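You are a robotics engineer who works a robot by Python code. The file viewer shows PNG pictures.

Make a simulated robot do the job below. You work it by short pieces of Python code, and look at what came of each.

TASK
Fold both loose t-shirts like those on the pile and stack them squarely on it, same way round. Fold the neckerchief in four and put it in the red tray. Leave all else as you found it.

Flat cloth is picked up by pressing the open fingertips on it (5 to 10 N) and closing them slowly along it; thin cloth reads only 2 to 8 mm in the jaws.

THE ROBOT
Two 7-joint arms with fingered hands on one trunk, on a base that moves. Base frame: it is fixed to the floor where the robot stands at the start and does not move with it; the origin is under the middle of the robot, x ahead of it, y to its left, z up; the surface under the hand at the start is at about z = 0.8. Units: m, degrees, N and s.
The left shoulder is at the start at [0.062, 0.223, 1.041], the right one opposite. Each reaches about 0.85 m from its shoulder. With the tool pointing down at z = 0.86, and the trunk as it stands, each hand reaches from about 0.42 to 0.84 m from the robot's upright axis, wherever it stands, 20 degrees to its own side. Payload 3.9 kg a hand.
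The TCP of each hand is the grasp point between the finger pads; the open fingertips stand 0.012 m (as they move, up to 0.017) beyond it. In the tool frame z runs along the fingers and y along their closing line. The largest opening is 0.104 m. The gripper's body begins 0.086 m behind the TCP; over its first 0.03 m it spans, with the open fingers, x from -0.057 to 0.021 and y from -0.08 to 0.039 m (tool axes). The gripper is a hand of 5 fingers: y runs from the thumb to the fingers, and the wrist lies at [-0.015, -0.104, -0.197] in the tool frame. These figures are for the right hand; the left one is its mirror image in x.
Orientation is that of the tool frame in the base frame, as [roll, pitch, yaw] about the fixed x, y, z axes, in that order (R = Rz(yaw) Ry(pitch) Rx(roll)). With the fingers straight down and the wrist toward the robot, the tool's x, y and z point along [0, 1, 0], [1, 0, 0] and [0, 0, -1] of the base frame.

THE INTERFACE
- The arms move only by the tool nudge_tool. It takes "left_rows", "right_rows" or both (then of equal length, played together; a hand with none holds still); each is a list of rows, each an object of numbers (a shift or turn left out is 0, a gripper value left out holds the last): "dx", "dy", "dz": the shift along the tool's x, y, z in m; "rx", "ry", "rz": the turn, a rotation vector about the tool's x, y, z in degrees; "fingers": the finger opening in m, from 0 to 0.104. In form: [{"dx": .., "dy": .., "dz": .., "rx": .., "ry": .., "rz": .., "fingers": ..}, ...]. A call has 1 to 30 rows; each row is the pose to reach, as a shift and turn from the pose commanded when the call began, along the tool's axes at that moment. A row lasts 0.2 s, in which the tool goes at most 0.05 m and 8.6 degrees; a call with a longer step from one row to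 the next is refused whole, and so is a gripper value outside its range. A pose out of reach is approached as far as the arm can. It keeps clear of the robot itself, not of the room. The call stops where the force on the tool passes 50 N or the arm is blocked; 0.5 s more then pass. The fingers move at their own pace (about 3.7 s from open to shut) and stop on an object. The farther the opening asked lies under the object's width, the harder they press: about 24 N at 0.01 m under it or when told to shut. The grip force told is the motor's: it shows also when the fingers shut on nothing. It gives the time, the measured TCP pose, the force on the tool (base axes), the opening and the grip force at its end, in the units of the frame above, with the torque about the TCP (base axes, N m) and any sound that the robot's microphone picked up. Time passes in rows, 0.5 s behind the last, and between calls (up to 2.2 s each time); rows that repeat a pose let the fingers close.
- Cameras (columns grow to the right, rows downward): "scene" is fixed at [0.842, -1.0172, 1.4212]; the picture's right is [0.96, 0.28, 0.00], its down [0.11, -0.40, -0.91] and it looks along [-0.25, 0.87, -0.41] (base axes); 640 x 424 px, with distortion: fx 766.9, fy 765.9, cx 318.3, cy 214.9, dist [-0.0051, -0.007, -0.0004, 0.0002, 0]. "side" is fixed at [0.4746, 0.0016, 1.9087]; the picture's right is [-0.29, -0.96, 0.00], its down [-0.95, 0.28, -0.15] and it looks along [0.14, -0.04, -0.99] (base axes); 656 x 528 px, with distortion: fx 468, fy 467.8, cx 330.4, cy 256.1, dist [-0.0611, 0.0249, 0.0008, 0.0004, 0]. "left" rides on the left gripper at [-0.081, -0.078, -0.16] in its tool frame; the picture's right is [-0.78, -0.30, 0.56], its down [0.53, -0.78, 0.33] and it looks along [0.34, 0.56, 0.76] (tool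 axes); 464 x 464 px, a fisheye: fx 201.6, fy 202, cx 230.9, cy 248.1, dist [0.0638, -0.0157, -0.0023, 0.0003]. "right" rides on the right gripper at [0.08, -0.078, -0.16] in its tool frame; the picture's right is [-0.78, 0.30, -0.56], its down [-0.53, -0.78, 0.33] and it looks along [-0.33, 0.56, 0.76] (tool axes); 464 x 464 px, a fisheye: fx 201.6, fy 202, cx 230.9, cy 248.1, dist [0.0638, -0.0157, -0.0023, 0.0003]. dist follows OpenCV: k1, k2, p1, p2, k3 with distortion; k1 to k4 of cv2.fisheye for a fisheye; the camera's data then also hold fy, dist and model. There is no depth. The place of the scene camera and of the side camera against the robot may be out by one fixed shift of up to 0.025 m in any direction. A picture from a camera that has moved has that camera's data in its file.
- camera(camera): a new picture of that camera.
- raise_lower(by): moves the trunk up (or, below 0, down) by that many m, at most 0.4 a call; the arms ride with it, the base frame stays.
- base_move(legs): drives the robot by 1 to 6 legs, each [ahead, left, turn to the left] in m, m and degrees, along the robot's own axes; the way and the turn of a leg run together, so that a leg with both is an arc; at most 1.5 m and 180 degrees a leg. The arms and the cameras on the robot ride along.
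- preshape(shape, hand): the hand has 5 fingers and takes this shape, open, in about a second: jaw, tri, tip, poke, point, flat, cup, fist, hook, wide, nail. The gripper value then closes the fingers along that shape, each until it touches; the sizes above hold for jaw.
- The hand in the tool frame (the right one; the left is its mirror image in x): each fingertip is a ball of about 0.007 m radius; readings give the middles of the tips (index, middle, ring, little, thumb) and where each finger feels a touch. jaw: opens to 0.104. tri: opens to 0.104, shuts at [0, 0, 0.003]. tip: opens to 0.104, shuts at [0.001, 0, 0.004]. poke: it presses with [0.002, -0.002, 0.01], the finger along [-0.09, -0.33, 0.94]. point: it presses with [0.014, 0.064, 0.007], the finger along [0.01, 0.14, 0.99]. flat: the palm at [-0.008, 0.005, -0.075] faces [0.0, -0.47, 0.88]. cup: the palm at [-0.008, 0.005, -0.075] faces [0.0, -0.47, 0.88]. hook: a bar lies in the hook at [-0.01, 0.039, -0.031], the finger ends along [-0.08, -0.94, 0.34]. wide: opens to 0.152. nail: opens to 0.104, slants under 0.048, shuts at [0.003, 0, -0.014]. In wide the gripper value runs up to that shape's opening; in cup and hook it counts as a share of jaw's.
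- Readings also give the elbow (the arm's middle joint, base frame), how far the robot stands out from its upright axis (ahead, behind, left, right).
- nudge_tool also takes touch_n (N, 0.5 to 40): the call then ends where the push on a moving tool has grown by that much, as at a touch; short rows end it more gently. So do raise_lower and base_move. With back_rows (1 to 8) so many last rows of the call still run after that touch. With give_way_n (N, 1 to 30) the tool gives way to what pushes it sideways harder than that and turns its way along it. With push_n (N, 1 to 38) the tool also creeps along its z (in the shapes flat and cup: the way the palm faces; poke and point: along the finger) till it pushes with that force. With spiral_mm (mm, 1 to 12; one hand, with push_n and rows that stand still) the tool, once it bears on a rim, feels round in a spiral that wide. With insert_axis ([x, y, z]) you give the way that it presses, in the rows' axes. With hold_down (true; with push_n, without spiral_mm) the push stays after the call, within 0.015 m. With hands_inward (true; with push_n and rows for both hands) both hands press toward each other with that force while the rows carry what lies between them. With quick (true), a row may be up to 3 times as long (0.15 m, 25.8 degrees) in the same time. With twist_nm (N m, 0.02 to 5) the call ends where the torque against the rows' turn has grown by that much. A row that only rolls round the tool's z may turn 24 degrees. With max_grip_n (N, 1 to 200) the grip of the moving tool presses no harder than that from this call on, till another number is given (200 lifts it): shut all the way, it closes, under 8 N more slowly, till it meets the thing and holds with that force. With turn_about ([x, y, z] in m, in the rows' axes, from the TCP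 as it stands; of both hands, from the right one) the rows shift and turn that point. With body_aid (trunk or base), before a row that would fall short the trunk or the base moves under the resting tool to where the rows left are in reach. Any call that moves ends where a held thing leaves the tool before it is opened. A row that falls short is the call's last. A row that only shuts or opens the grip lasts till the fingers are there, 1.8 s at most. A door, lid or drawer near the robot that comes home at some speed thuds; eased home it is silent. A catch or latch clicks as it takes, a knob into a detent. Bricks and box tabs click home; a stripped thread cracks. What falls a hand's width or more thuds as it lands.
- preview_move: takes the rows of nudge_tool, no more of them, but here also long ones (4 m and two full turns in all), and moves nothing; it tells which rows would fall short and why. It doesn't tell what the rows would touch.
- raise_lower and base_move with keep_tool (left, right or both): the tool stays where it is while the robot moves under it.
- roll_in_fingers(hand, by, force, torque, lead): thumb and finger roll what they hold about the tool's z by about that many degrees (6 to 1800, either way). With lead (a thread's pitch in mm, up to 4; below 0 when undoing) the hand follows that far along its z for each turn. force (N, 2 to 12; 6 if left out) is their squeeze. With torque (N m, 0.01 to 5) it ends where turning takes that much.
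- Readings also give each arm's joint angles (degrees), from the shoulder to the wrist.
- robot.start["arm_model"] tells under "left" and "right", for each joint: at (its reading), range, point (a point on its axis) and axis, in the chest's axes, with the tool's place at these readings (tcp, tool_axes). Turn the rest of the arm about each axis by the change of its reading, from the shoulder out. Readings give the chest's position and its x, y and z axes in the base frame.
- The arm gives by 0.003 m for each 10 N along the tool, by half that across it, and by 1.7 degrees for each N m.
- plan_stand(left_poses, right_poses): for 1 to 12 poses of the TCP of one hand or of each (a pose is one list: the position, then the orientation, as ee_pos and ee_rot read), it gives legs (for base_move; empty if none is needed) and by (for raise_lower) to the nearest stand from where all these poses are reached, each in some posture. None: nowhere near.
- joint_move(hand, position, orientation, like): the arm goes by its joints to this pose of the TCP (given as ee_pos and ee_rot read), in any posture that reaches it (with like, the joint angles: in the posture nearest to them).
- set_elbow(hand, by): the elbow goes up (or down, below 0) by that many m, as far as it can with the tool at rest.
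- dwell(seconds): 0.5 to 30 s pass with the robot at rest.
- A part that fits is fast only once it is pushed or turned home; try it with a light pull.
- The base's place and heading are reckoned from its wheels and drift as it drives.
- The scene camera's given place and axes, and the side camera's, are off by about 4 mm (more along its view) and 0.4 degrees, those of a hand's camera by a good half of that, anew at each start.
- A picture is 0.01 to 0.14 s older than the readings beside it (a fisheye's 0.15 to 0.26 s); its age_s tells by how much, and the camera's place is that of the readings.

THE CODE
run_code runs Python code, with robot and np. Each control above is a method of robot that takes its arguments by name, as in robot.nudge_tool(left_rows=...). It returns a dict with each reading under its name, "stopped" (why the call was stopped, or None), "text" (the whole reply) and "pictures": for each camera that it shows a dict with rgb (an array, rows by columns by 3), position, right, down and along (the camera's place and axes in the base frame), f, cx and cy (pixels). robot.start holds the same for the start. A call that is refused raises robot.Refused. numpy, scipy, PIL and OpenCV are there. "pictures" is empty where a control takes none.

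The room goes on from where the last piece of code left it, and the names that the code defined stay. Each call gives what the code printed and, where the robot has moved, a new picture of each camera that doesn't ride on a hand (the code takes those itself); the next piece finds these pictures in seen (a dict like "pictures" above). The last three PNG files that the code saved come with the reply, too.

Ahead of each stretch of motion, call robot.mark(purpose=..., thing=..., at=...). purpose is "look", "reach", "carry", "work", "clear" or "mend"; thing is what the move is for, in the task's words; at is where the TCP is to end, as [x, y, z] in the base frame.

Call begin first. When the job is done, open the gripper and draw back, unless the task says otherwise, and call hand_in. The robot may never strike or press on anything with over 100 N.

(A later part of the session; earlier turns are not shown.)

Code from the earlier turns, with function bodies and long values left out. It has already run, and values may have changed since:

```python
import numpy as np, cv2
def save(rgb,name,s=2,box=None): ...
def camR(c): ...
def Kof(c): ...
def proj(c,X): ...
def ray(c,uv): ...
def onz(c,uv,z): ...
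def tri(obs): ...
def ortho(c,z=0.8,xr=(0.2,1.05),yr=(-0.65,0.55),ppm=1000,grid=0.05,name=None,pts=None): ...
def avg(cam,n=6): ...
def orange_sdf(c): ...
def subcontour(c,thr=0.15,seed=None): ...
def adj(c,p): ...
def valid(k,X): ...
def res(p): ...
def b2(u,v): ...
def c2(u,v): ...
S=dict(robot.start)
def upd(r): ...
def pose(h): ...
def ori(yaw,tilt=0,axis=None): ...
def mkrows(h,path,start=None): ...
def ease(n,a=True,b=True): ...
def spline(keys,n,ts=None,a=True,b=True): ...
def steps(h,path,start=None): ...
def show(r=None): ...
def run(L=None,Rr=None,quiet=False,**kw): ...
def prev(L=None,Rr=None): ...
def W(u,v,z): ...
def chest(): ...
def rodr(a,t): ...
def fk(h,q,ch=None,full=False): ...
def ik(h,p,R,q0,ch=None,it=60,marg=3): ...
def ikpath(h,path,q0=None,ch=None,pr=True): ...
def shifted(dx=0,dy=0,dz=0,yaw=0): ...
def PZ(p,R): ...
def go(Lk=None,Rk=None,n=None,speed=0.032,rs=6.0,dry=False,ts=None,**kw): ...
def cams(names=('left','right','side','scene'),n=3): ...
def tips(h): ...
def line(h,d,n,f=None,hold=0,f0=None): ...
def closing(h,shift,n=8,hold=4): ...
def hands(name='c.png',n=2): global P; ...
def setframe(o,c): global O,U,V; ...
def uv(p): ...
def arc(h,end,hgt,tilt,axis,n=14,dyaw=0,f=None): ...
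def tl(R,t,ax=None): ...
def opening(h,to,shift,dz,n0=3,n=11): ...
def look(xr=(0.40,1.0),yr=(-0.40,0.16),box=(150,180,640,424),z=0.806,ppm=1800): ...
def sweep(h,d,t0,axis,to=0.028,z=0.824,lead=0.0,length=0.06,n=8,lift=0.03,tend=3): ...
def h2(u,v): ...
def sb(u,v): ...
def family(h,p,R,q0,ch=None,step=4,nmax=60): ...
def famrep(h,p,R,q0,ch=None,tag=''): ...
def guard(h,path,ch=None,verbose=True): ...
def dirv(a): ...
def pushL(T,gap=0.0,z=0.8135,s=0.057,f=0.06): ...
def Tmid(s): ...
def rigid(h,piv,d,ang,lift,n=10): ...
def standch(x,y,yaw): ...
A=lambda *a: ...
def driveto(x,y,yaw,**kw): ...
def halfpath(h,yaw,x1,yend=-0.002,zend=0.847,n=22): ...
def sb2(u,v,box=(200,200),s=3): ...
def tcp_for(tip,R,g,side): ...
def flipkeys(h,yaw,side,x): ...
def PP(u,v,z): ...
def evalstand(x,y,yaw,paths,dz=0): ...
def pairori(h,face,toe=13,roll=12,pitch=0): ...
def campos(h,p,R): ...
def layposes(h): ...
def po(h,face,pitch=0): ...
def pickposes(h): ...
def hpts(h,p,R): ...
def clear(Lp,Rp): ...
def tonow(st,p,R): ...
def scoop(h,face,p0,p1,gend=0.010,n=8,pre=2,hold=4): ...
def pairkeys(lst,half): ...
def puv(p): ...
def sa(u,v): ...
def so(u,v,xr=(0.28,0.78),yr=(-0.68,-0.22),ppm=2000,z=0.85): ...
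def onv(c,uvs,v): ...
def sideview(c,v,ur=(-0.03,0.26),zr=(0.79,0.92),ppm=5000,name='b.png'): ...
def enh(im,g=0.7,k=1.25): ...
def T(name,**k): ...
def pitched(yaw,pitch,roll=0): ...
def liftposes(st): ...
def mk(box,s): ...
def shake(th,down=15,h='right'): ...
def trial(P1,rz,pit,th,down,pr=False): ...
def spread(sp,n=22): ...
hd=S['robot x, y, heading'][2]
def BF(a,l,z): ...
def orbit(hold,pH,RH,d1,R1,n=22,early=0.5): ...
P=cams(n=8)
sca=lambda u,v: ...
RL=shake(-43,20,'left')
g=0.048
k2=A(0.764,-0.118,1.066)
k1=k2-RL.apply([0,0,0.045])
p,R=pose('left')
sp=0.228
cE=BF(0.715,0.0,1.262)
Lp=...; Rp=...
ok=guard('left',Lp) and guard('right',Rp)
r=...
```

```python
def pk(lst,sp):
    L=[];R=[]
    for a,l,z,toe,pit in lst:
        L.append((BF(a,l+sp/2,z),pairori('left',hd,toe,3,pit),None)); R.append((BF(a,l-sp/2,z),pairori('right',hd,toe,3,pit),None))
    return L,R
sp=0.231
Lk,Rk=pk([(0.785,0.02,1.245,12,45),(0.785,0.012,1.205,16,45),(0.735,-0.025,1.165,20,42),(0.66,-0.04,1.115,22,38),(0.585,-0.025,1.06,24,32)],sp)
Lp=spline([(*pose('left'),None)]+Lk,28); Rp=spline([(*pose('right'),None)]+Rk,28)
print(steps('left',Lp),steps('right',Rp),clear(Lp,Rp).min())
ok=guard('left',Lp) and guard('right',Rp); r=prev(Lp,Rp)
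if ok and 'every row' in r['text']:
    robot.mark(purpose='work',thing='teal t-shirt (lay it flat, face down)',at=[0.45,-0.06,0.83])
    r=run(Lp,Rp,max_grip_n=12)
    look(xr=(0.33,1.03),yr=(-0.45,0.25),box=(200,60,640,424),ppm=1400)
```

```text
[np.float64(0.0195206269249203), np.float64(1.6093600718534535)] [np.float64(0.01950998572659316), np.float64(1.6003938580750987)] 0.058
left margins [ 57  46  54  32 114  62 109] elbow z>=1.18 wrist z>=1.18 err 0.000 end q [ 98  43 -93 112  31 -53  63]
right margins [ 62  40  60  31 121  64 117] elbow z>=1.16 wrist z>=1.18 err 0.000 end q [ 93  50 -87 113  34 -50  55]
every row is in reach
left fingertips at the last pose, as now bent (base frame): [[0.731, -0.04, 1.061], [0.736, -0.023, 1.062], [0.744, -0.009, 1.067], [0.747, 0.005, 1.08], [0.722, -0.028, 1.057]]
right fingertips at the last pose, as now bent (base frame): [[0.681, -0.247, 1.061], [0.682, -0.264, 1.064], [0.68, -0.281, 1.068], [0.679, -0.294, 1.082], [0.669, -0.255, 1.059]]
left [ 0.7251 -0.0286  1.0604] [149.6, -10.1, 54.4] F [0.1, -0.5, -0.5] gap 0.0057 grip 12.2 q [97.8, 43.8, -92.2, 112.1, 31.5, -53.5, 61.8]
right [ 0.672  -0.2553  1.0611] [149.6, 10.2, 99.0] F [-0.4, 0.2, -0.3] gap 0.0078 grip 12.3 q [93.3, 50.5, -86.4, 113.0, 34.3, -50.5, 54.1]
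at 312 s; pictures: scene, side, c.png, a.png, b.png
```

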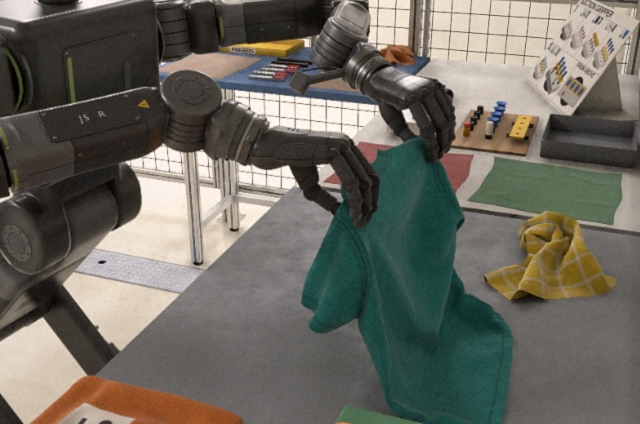

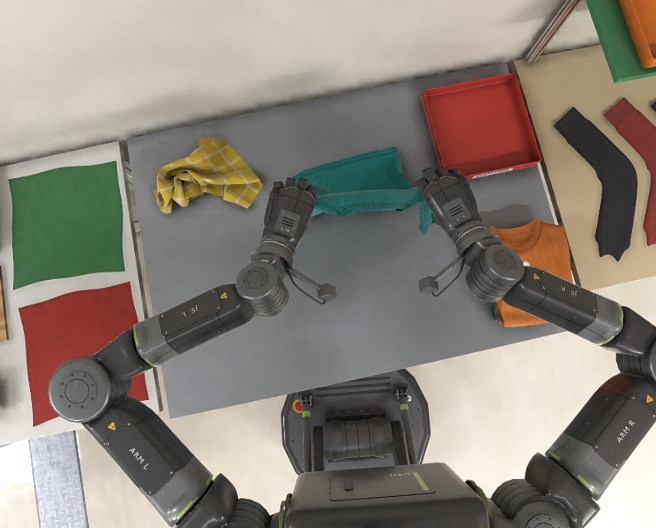

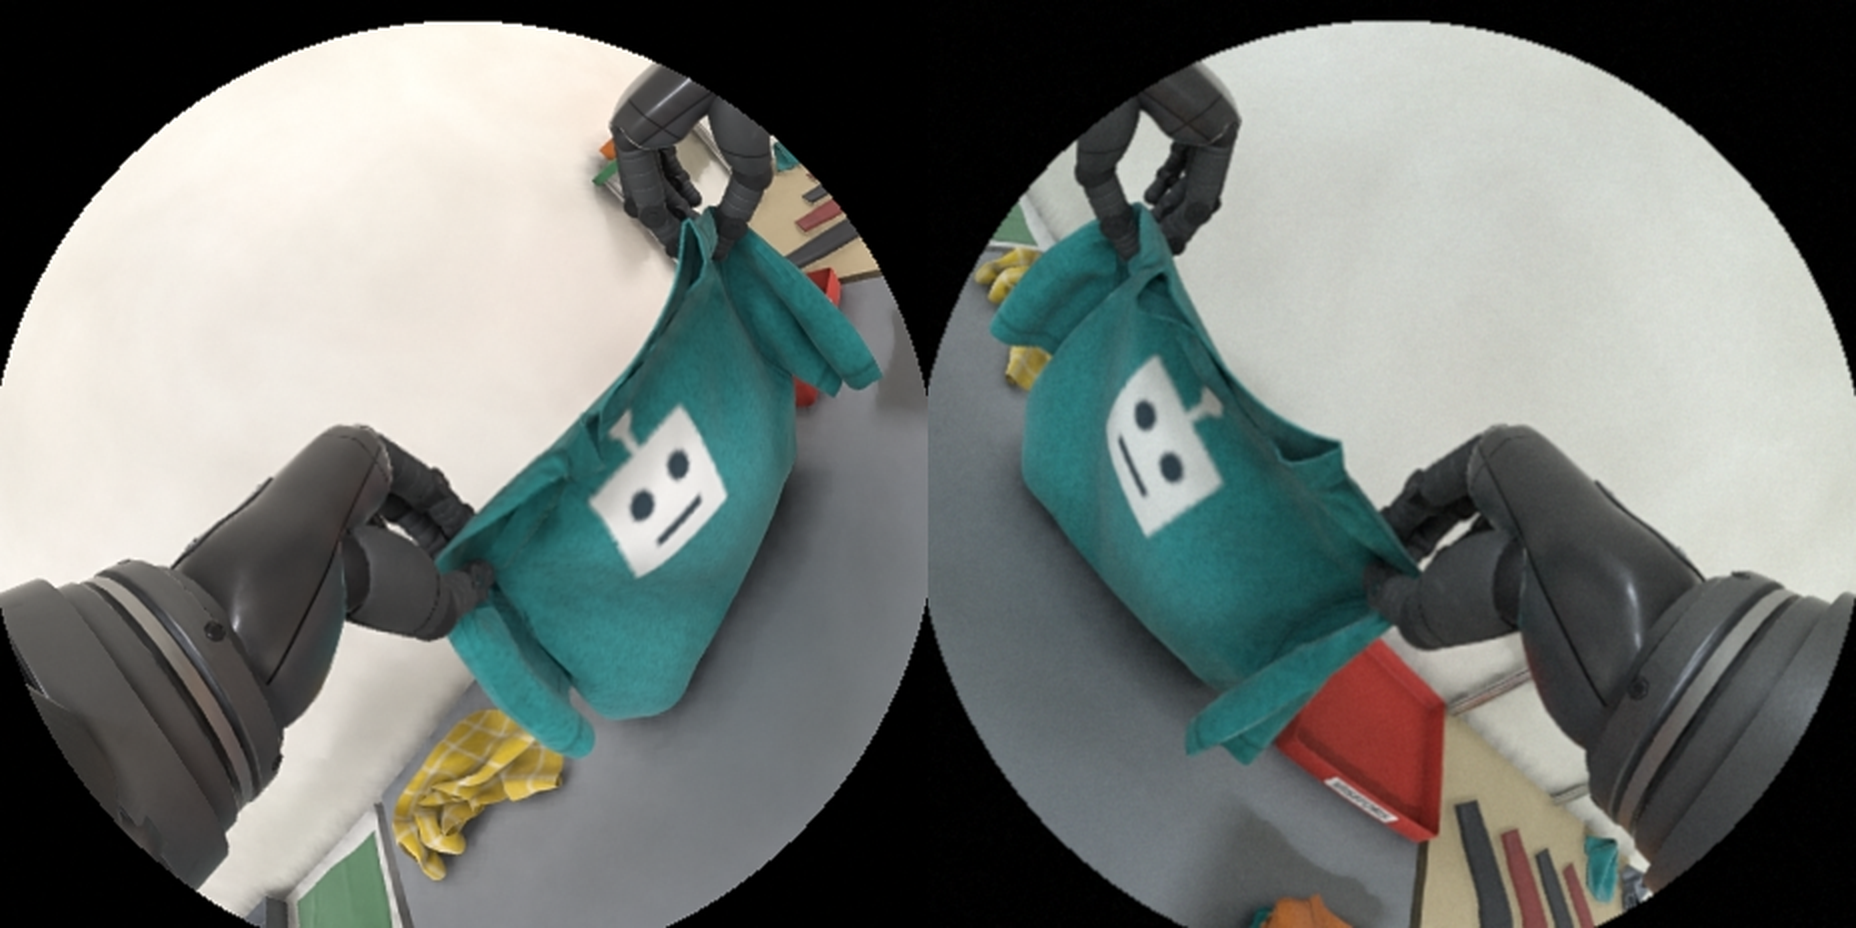

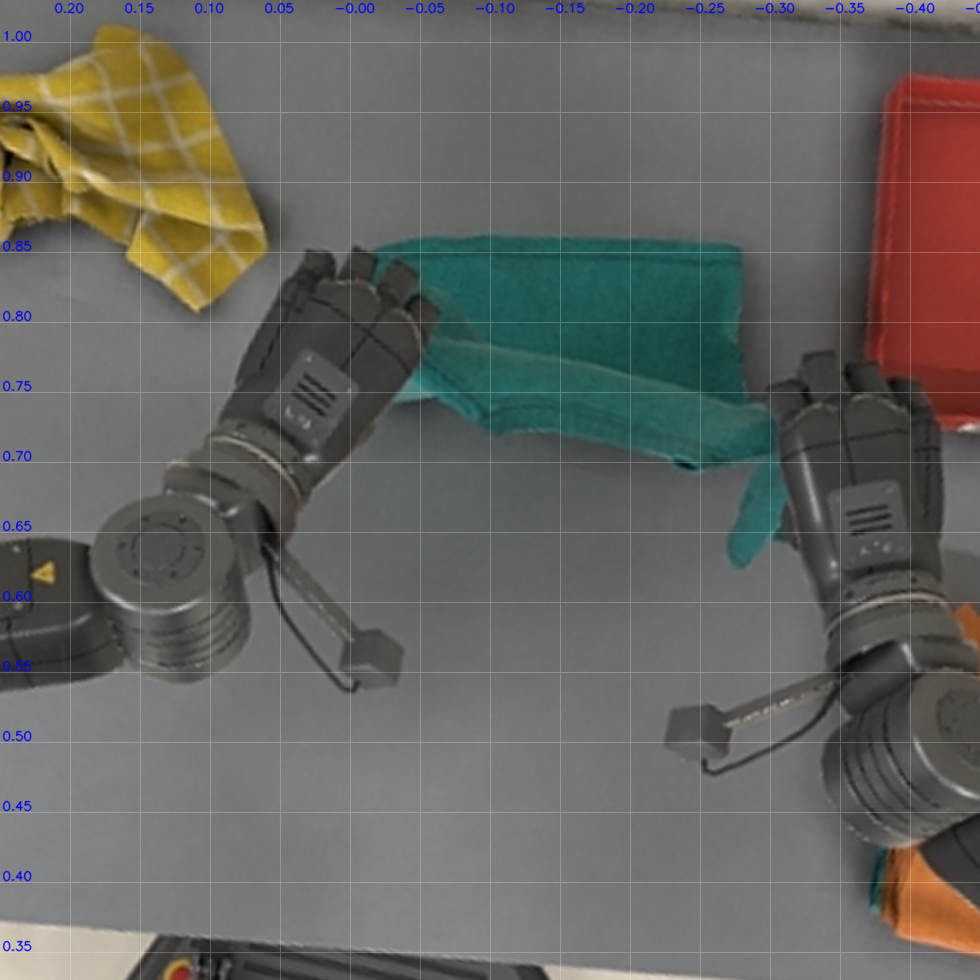

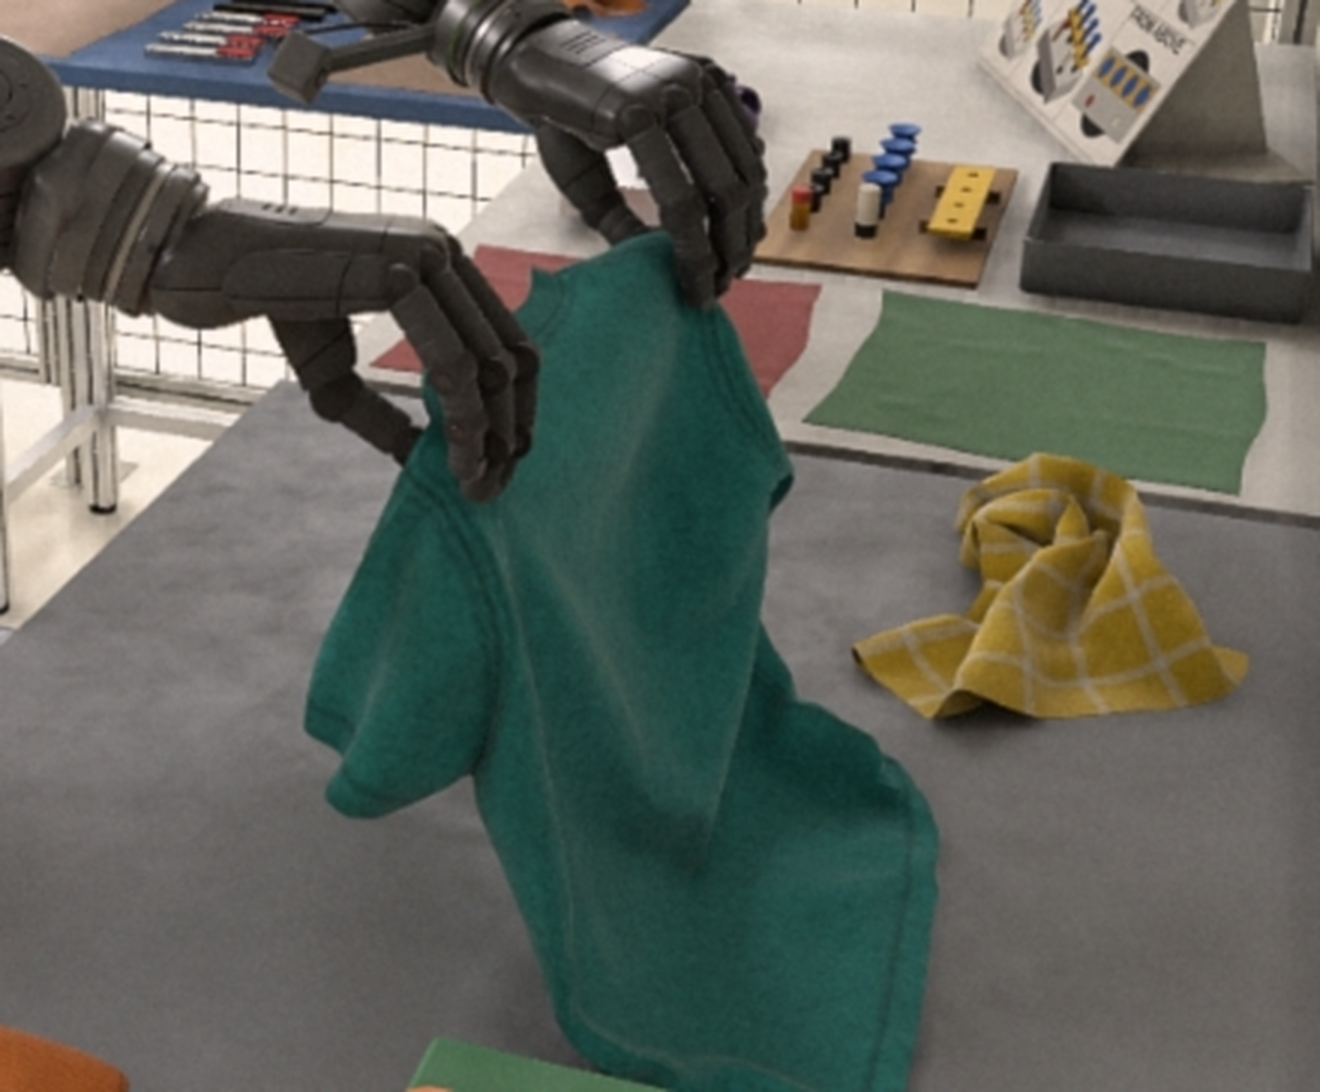

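```python
def pk2(lst,sp):
    L=[];R=[]
    for a,l,zl,zr,toe,pit in lst:
        w=np.sqrt(sp**2-(zl-zr)**2)
        L.append((BF(a,l+w/2,zl),pairori('left',hd,toe,3,pit),None)); R.append((BF(a,l-w/2,zr),pairori('right',hd,toe,3,pit),None))
    return L,R
lst=[(0.515,-0.03,1.015,0.965,24,24),(0.47,-0.015,0.985,0.912,24,18),(0.43,0.055,0.955,0.872,26,14),(0.40,0.085,0.915,0.85,28,12),(0.37,0.035,0.875,0.842,30,10),(0.345,-0.005,0.838,0.835,30,10)]
Lk,Rk=pk2(lst,0.229)
Lp=spline([(*pose('left'),None)]+Lk,30); Rp=spline([(*pose('right'),None)]+Rk,30)
print(steps('left',Lp),steps('right',Rp),clear(Lp,Rp).min())
print(guard('left',Lp),guard('right',Rp)); r=prev(Lp,Rp)
```

```text
[np.float64(0.019119382555260845), np.float64(1.8113464221716569)] [np.float64(0.02118879616497123), np.float64(1.4900854301729176)] 0.113
left margins [ 72  67  42   4 125  52  97] elbow z>=1.08 wrist z>=1.01 err 0.000 end q [  72   56 -105  140   10  -62   75]
right margins [ 77  58  46   4 130  43  97] elbow z>=1.05 wrist z>=1.01 err 0.000 end q [  67   57 -101  140   10  -62   72]
True True
every row is in reach
left fingertips at the last pose, as now bent (base frame): [[0.502, 0.033, 0.835], [0.509, 0.049, 0.835], [0.52, 0.062, 0.839], [0.529, 0.074, 0.852], [0.493, 0.046, 0.835]]
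right fingertips at the last pose, as now bent (base frame): [[0.452, -0.17, 0.832], [0.455, -0.187, 0.833], [0.456, -0.204, 0.836], [0.461, -0.218, 0.849], [0.44, -0.18, 0.833]]
at 312 s; pictures: scene, side
```

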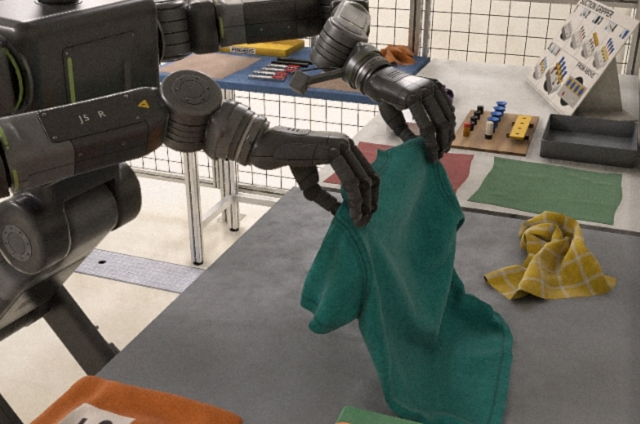

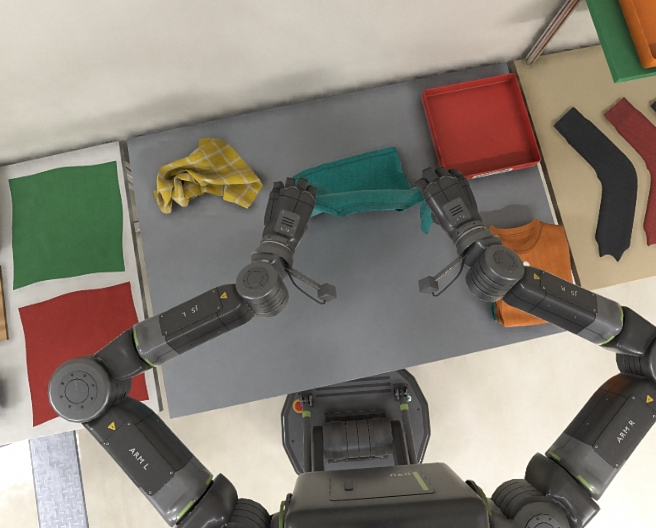

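```python
print(list(S.keys()))
print(lst)
look(xr=(0.30,1.05),yr=(-0.50,0.40),box=(100,100,640,424),ppm=1200)
```

```text
['stopped', 'text', 't', 'left_ee_pos', 'left_ee_rot', 'left_force', 'left_moment', 'left_finger_gap', 'left_grip_force', 'left_shape', 'left_fingertips', 'left_joint angles', 'left_elbow', 'right_ee_pos', 'right_ee_rot', 'right_force', 'right_moment', 'right_finger_gap', 'right_grip_force', 'right_shape', 'right_fingertips', 'right_joint angles', 'right_elbow', 'trunk travel left (down, up)', 'robot x, y, heading', 'stands out', 'chest position', 'chest axes', 'pictures', 'arm_model', "left joints allow a turn about the tool's z of", "right joints allow a turn about the tool's z of", 'left_mean force', 'right_mean force', 'stopped in row 5 (right hand)', 'stopped in row 3 (right hand)', 'left_touch', 'the right forearm leant on something, up to 189 N', 'stops so far', 'stopped in row 15 (right hand)', 'right_touch', 'stopped in row 13 (left hand)', 'right_still pressing with', 'stopped in row 11 (left hand)']
[(0.515, -0.03, 1.015, 0.965, 24, 24), (0.47, -0.015, 0.985, 0.912, 24, 18), (0.43, 0.055, 0.955, 0.872, 26, 14), (0.4, 0.085, 0.915, 0.85, 28, 12), (0.37, 0.035, 0.875, 0.842, 30, 10), (0.345, -0.005, 0.838, 0.835, 30, 10)]
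at 312 s; pictures: c.png, a.png, b.png
```

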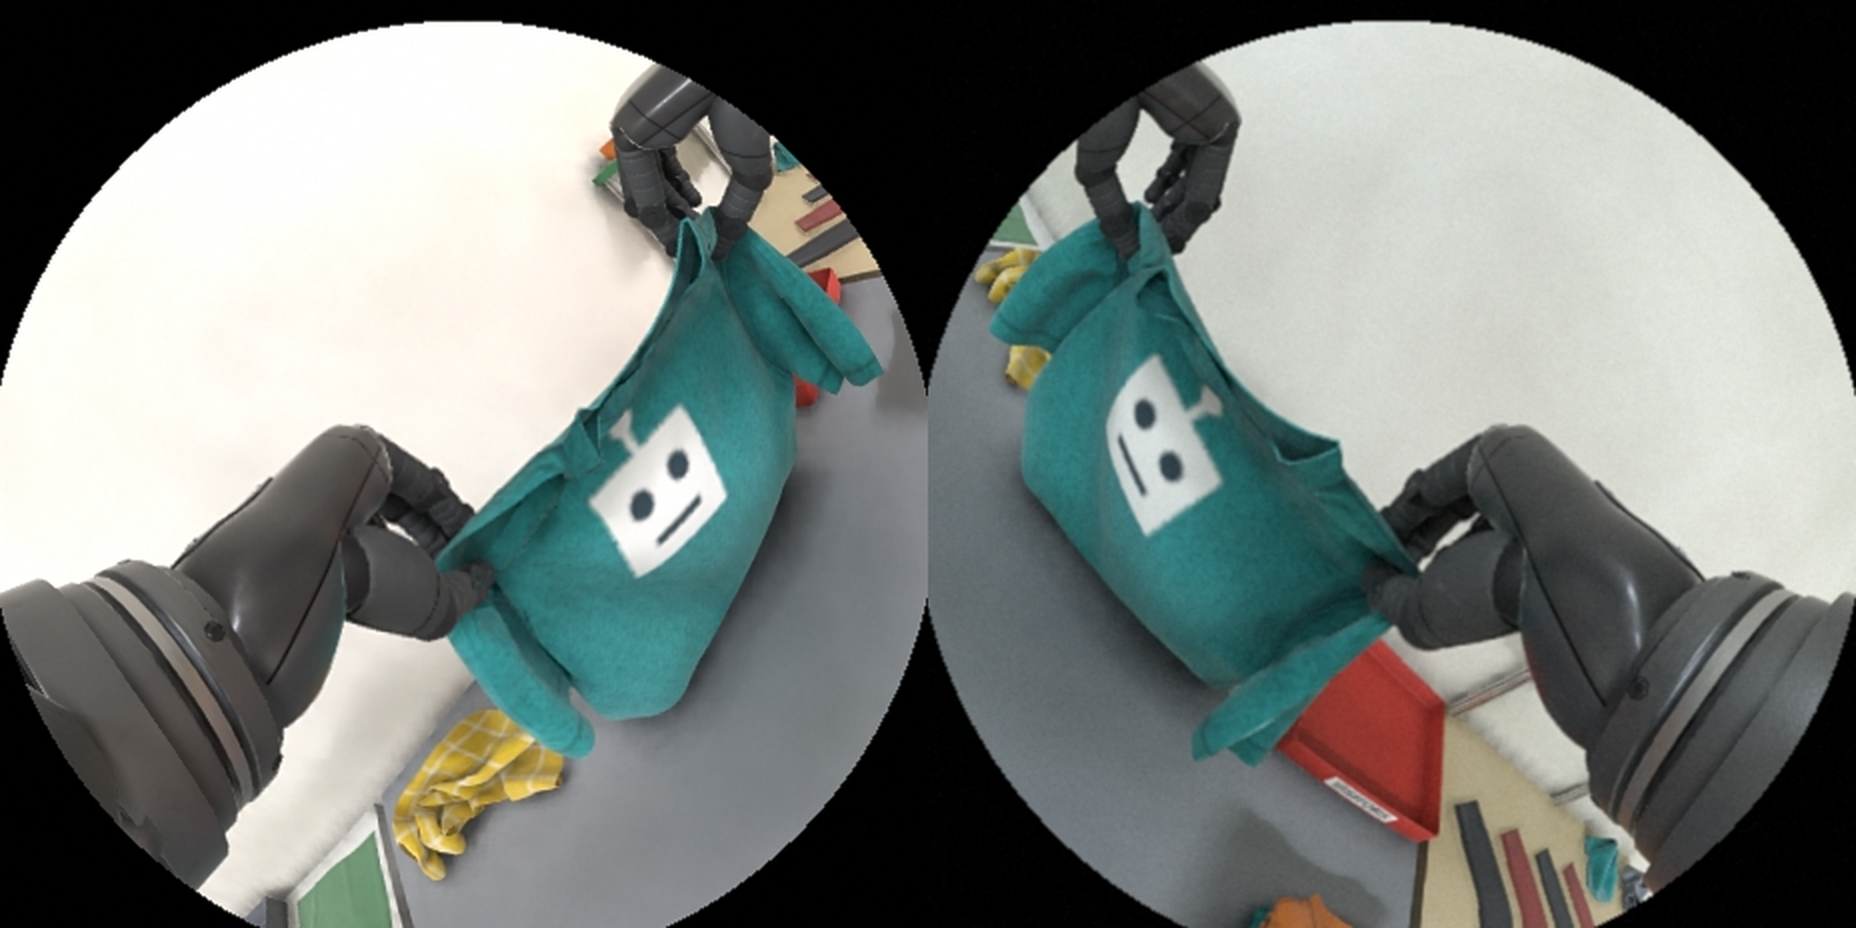

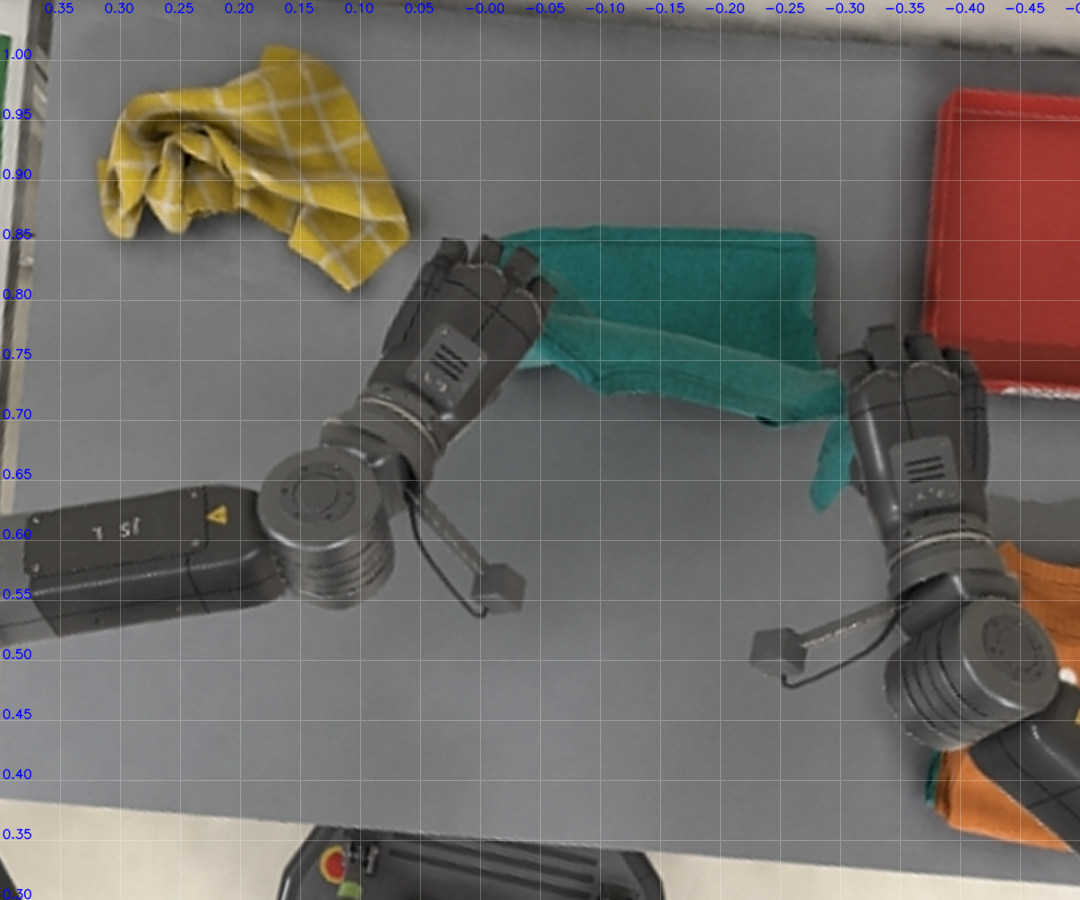

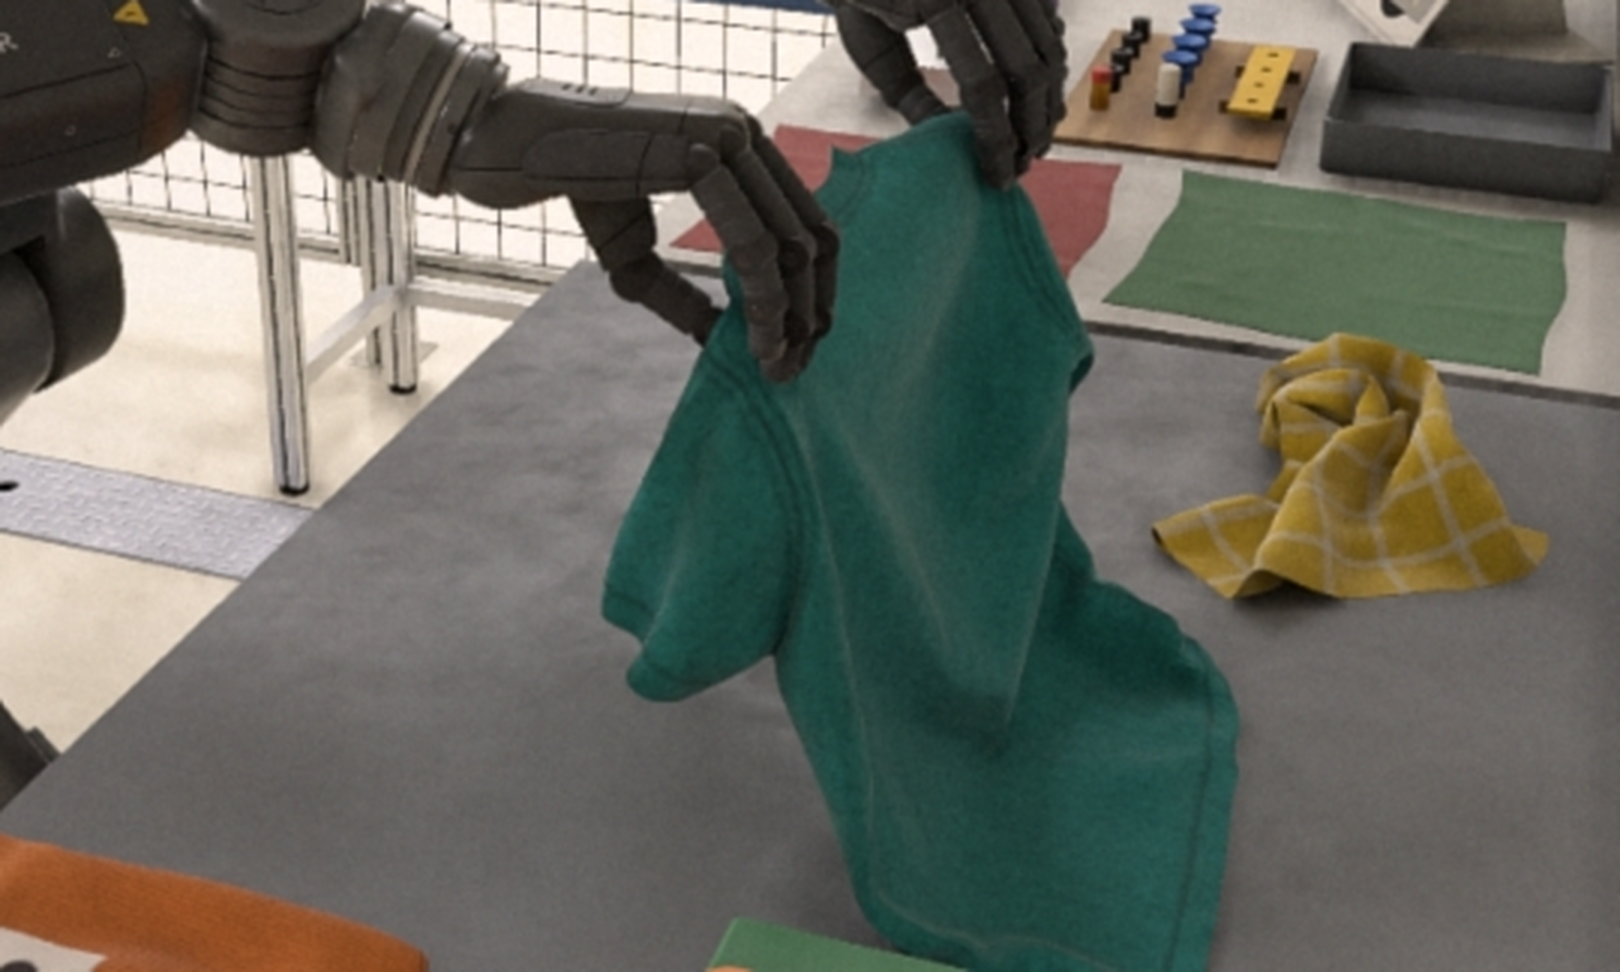

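```python
robot.mark(purpose='carry',thing='teal t-shirt',at=[float(x) for x in Lp[-1][0]])
r=run(Lp[:20],Rp[:20],max_grip_n=12)
look(xr=(0.30,1.05),yr=(-0.50,0.40),box=(100,150,640,424),ppm=1200)
```

```text
left [0.5688 0.1146 0.9109] [168.1, -2.9, 48.3] F [0.0, -0.2, -0.4] gap 0.0057 grip 12.4 q [87.2, 73.6, -102.0, 137.5, 34.0, -46.3, 56.2]
right [ 0.5298 -0.1088  0.8576] [166.9, 3.2, 103.6] F [-0.2, 0.2, -0.1] gap 0.0078 grip 11.8 q [72.1, 36.5, -96.5, 127.4, 15.9, -70.8, 75.3]
at 318 s; pictures: scene, side, c.png, a.png, b.png
```

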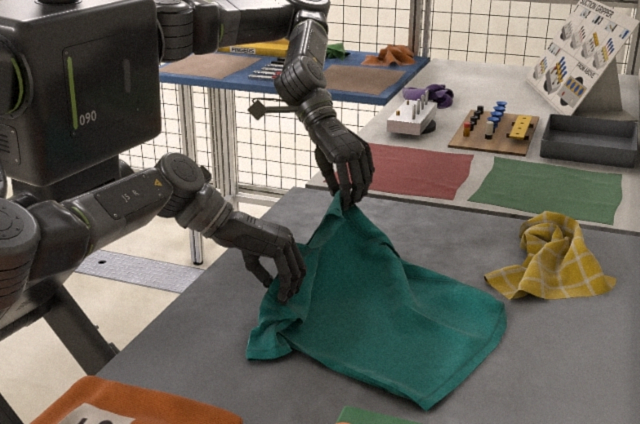

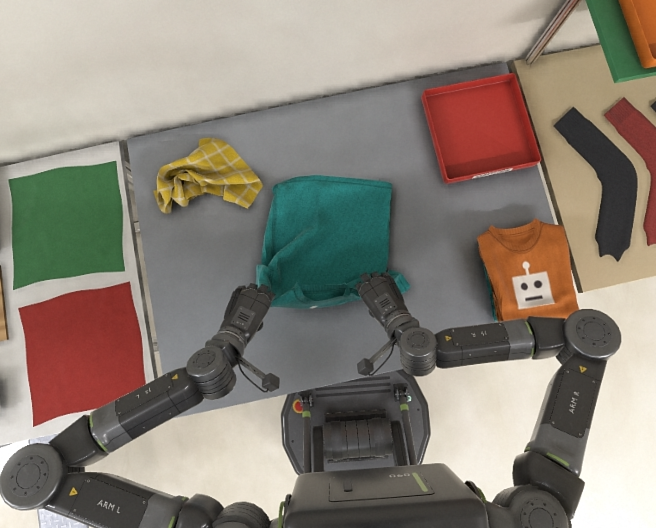

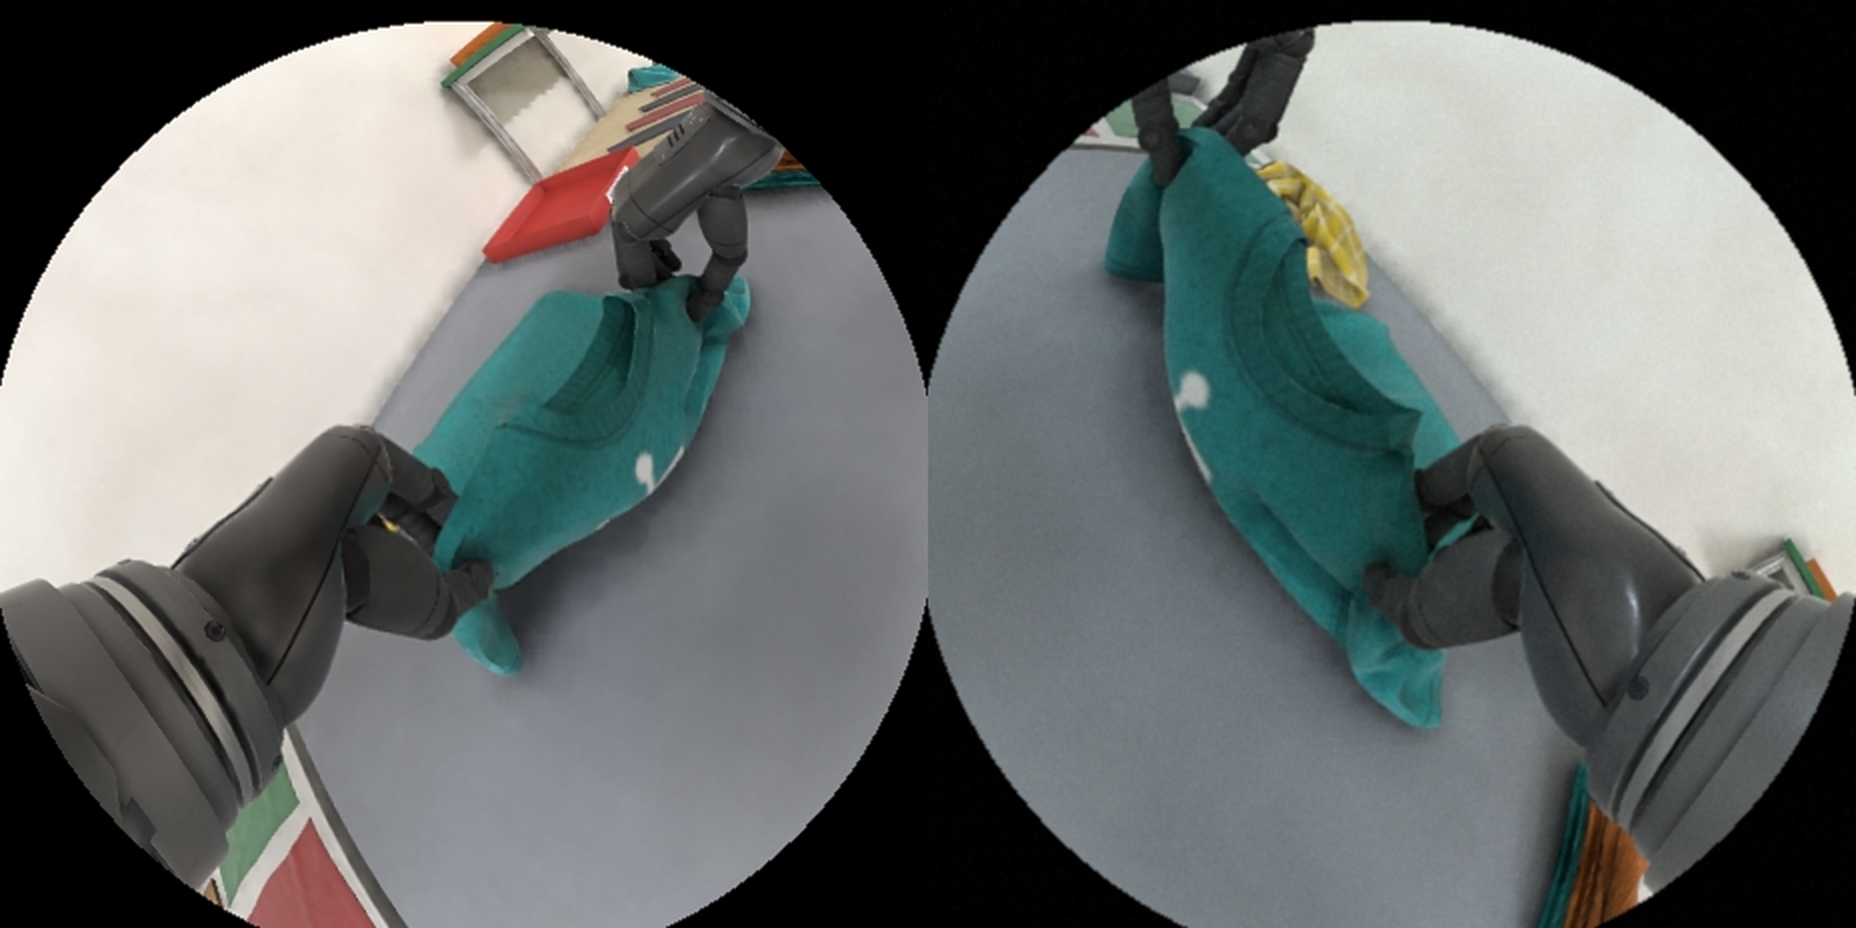

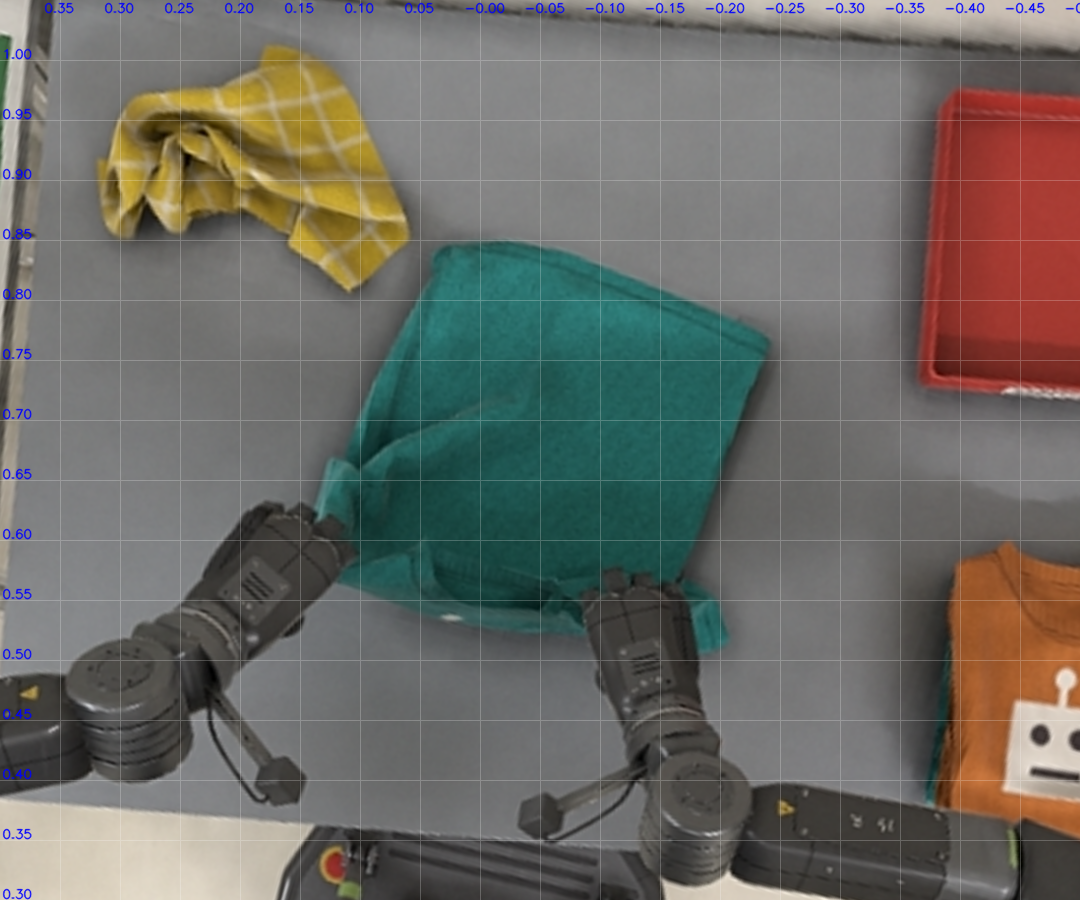

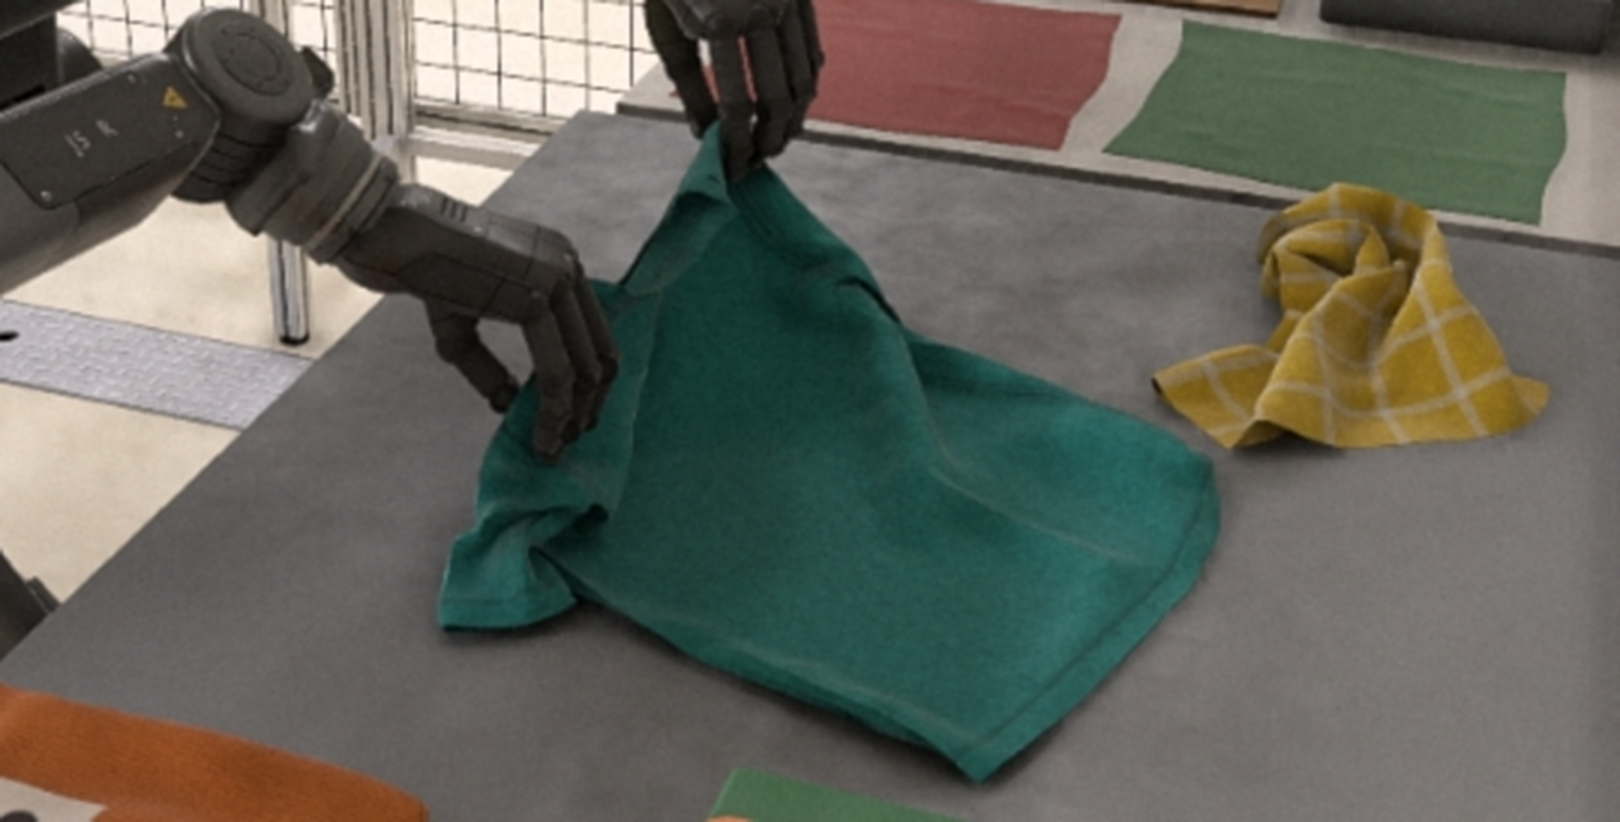

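```python
save(enh(P['left']['rgb']) if 'enh' in globals() else P['left']['rgb'],'a.png',5,(190,120,400,360))
save(enh(P['right']['rgb']),'b.png',4,(60,40,300,390))
la=mk((0,0,464,464),2); ra=lambda u,v: mk((0,0,464,464),2)(u-928,v)
for nm,c,q in [('Ltip l',P['left'],la(510,673)),('Lcuff r a',P['right'],ra(1106,270)),('Lcuff r b',P['right'],ra(1162,282)),('Rcuff r',P['right'],ra(1430,727)),('Rcuff r2',P['right'],ra(1352,680)),('Rcuff l',P['left'],la(748,300))]:
    print(nm,[np.round(onz(c,q,z)[0],3) for z in (0.803,0.815,0.83)])
print(tips('left'),tips('right'))
```

```text
Ltip l [array([0.596, 0.165, 0.803]), array([0.588, 0.163, 0.815]), array([0.577, 0.16 , 0.83 ])]
Lcuff r a [array([0.591, 0.163, 0.803]), array([0.579, 0.149, 0.815]), array([0.564, 0.132, 0.83 ])]
Lcuff r b [array([0.627, 0.136, 0.803]), array([0.613, 0.125, 0.815]), array([0.595, 0.11 , 0.83 ])]
Rcuff r [array([ 0.512, -0.212,  0.803]), array([ 0.505, -0.202,  0.815]), array([ 0.496, -0.189,  0.83 ])]
Rcuff r2 [array([ 0.505, -0.147,  0.803]), array([ 0.498, -0.141,  0.815]), array([ 0.49 , -0.133,  0.83 ])]
Rcuff l [array([ 0.508, -0.182,  0.803]), array([ 0.504, -0.167,  0.815]), array([ 0.499, -0.148,  0.83 ])]
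[[0.5738 0.1032 0.9092]
 [0.5799 0.1189 0.9094]
 [0.5907 0.1326 0.9135]
 [0.5985 0.1442 0.9254]
 [0.5641 0.1159 0.9096]] [[ 0.5388 -0.1     0.8561]
 [ 0.5401 -0.1164  0.8584]
 [ 0.5414 -0.1345  0.8609]
 [ 0.544  -0.1479  0.8735]
 [ 0.5258 -0.1084  0.8567]]
at 318 s; pictures: a.png, b.png
```

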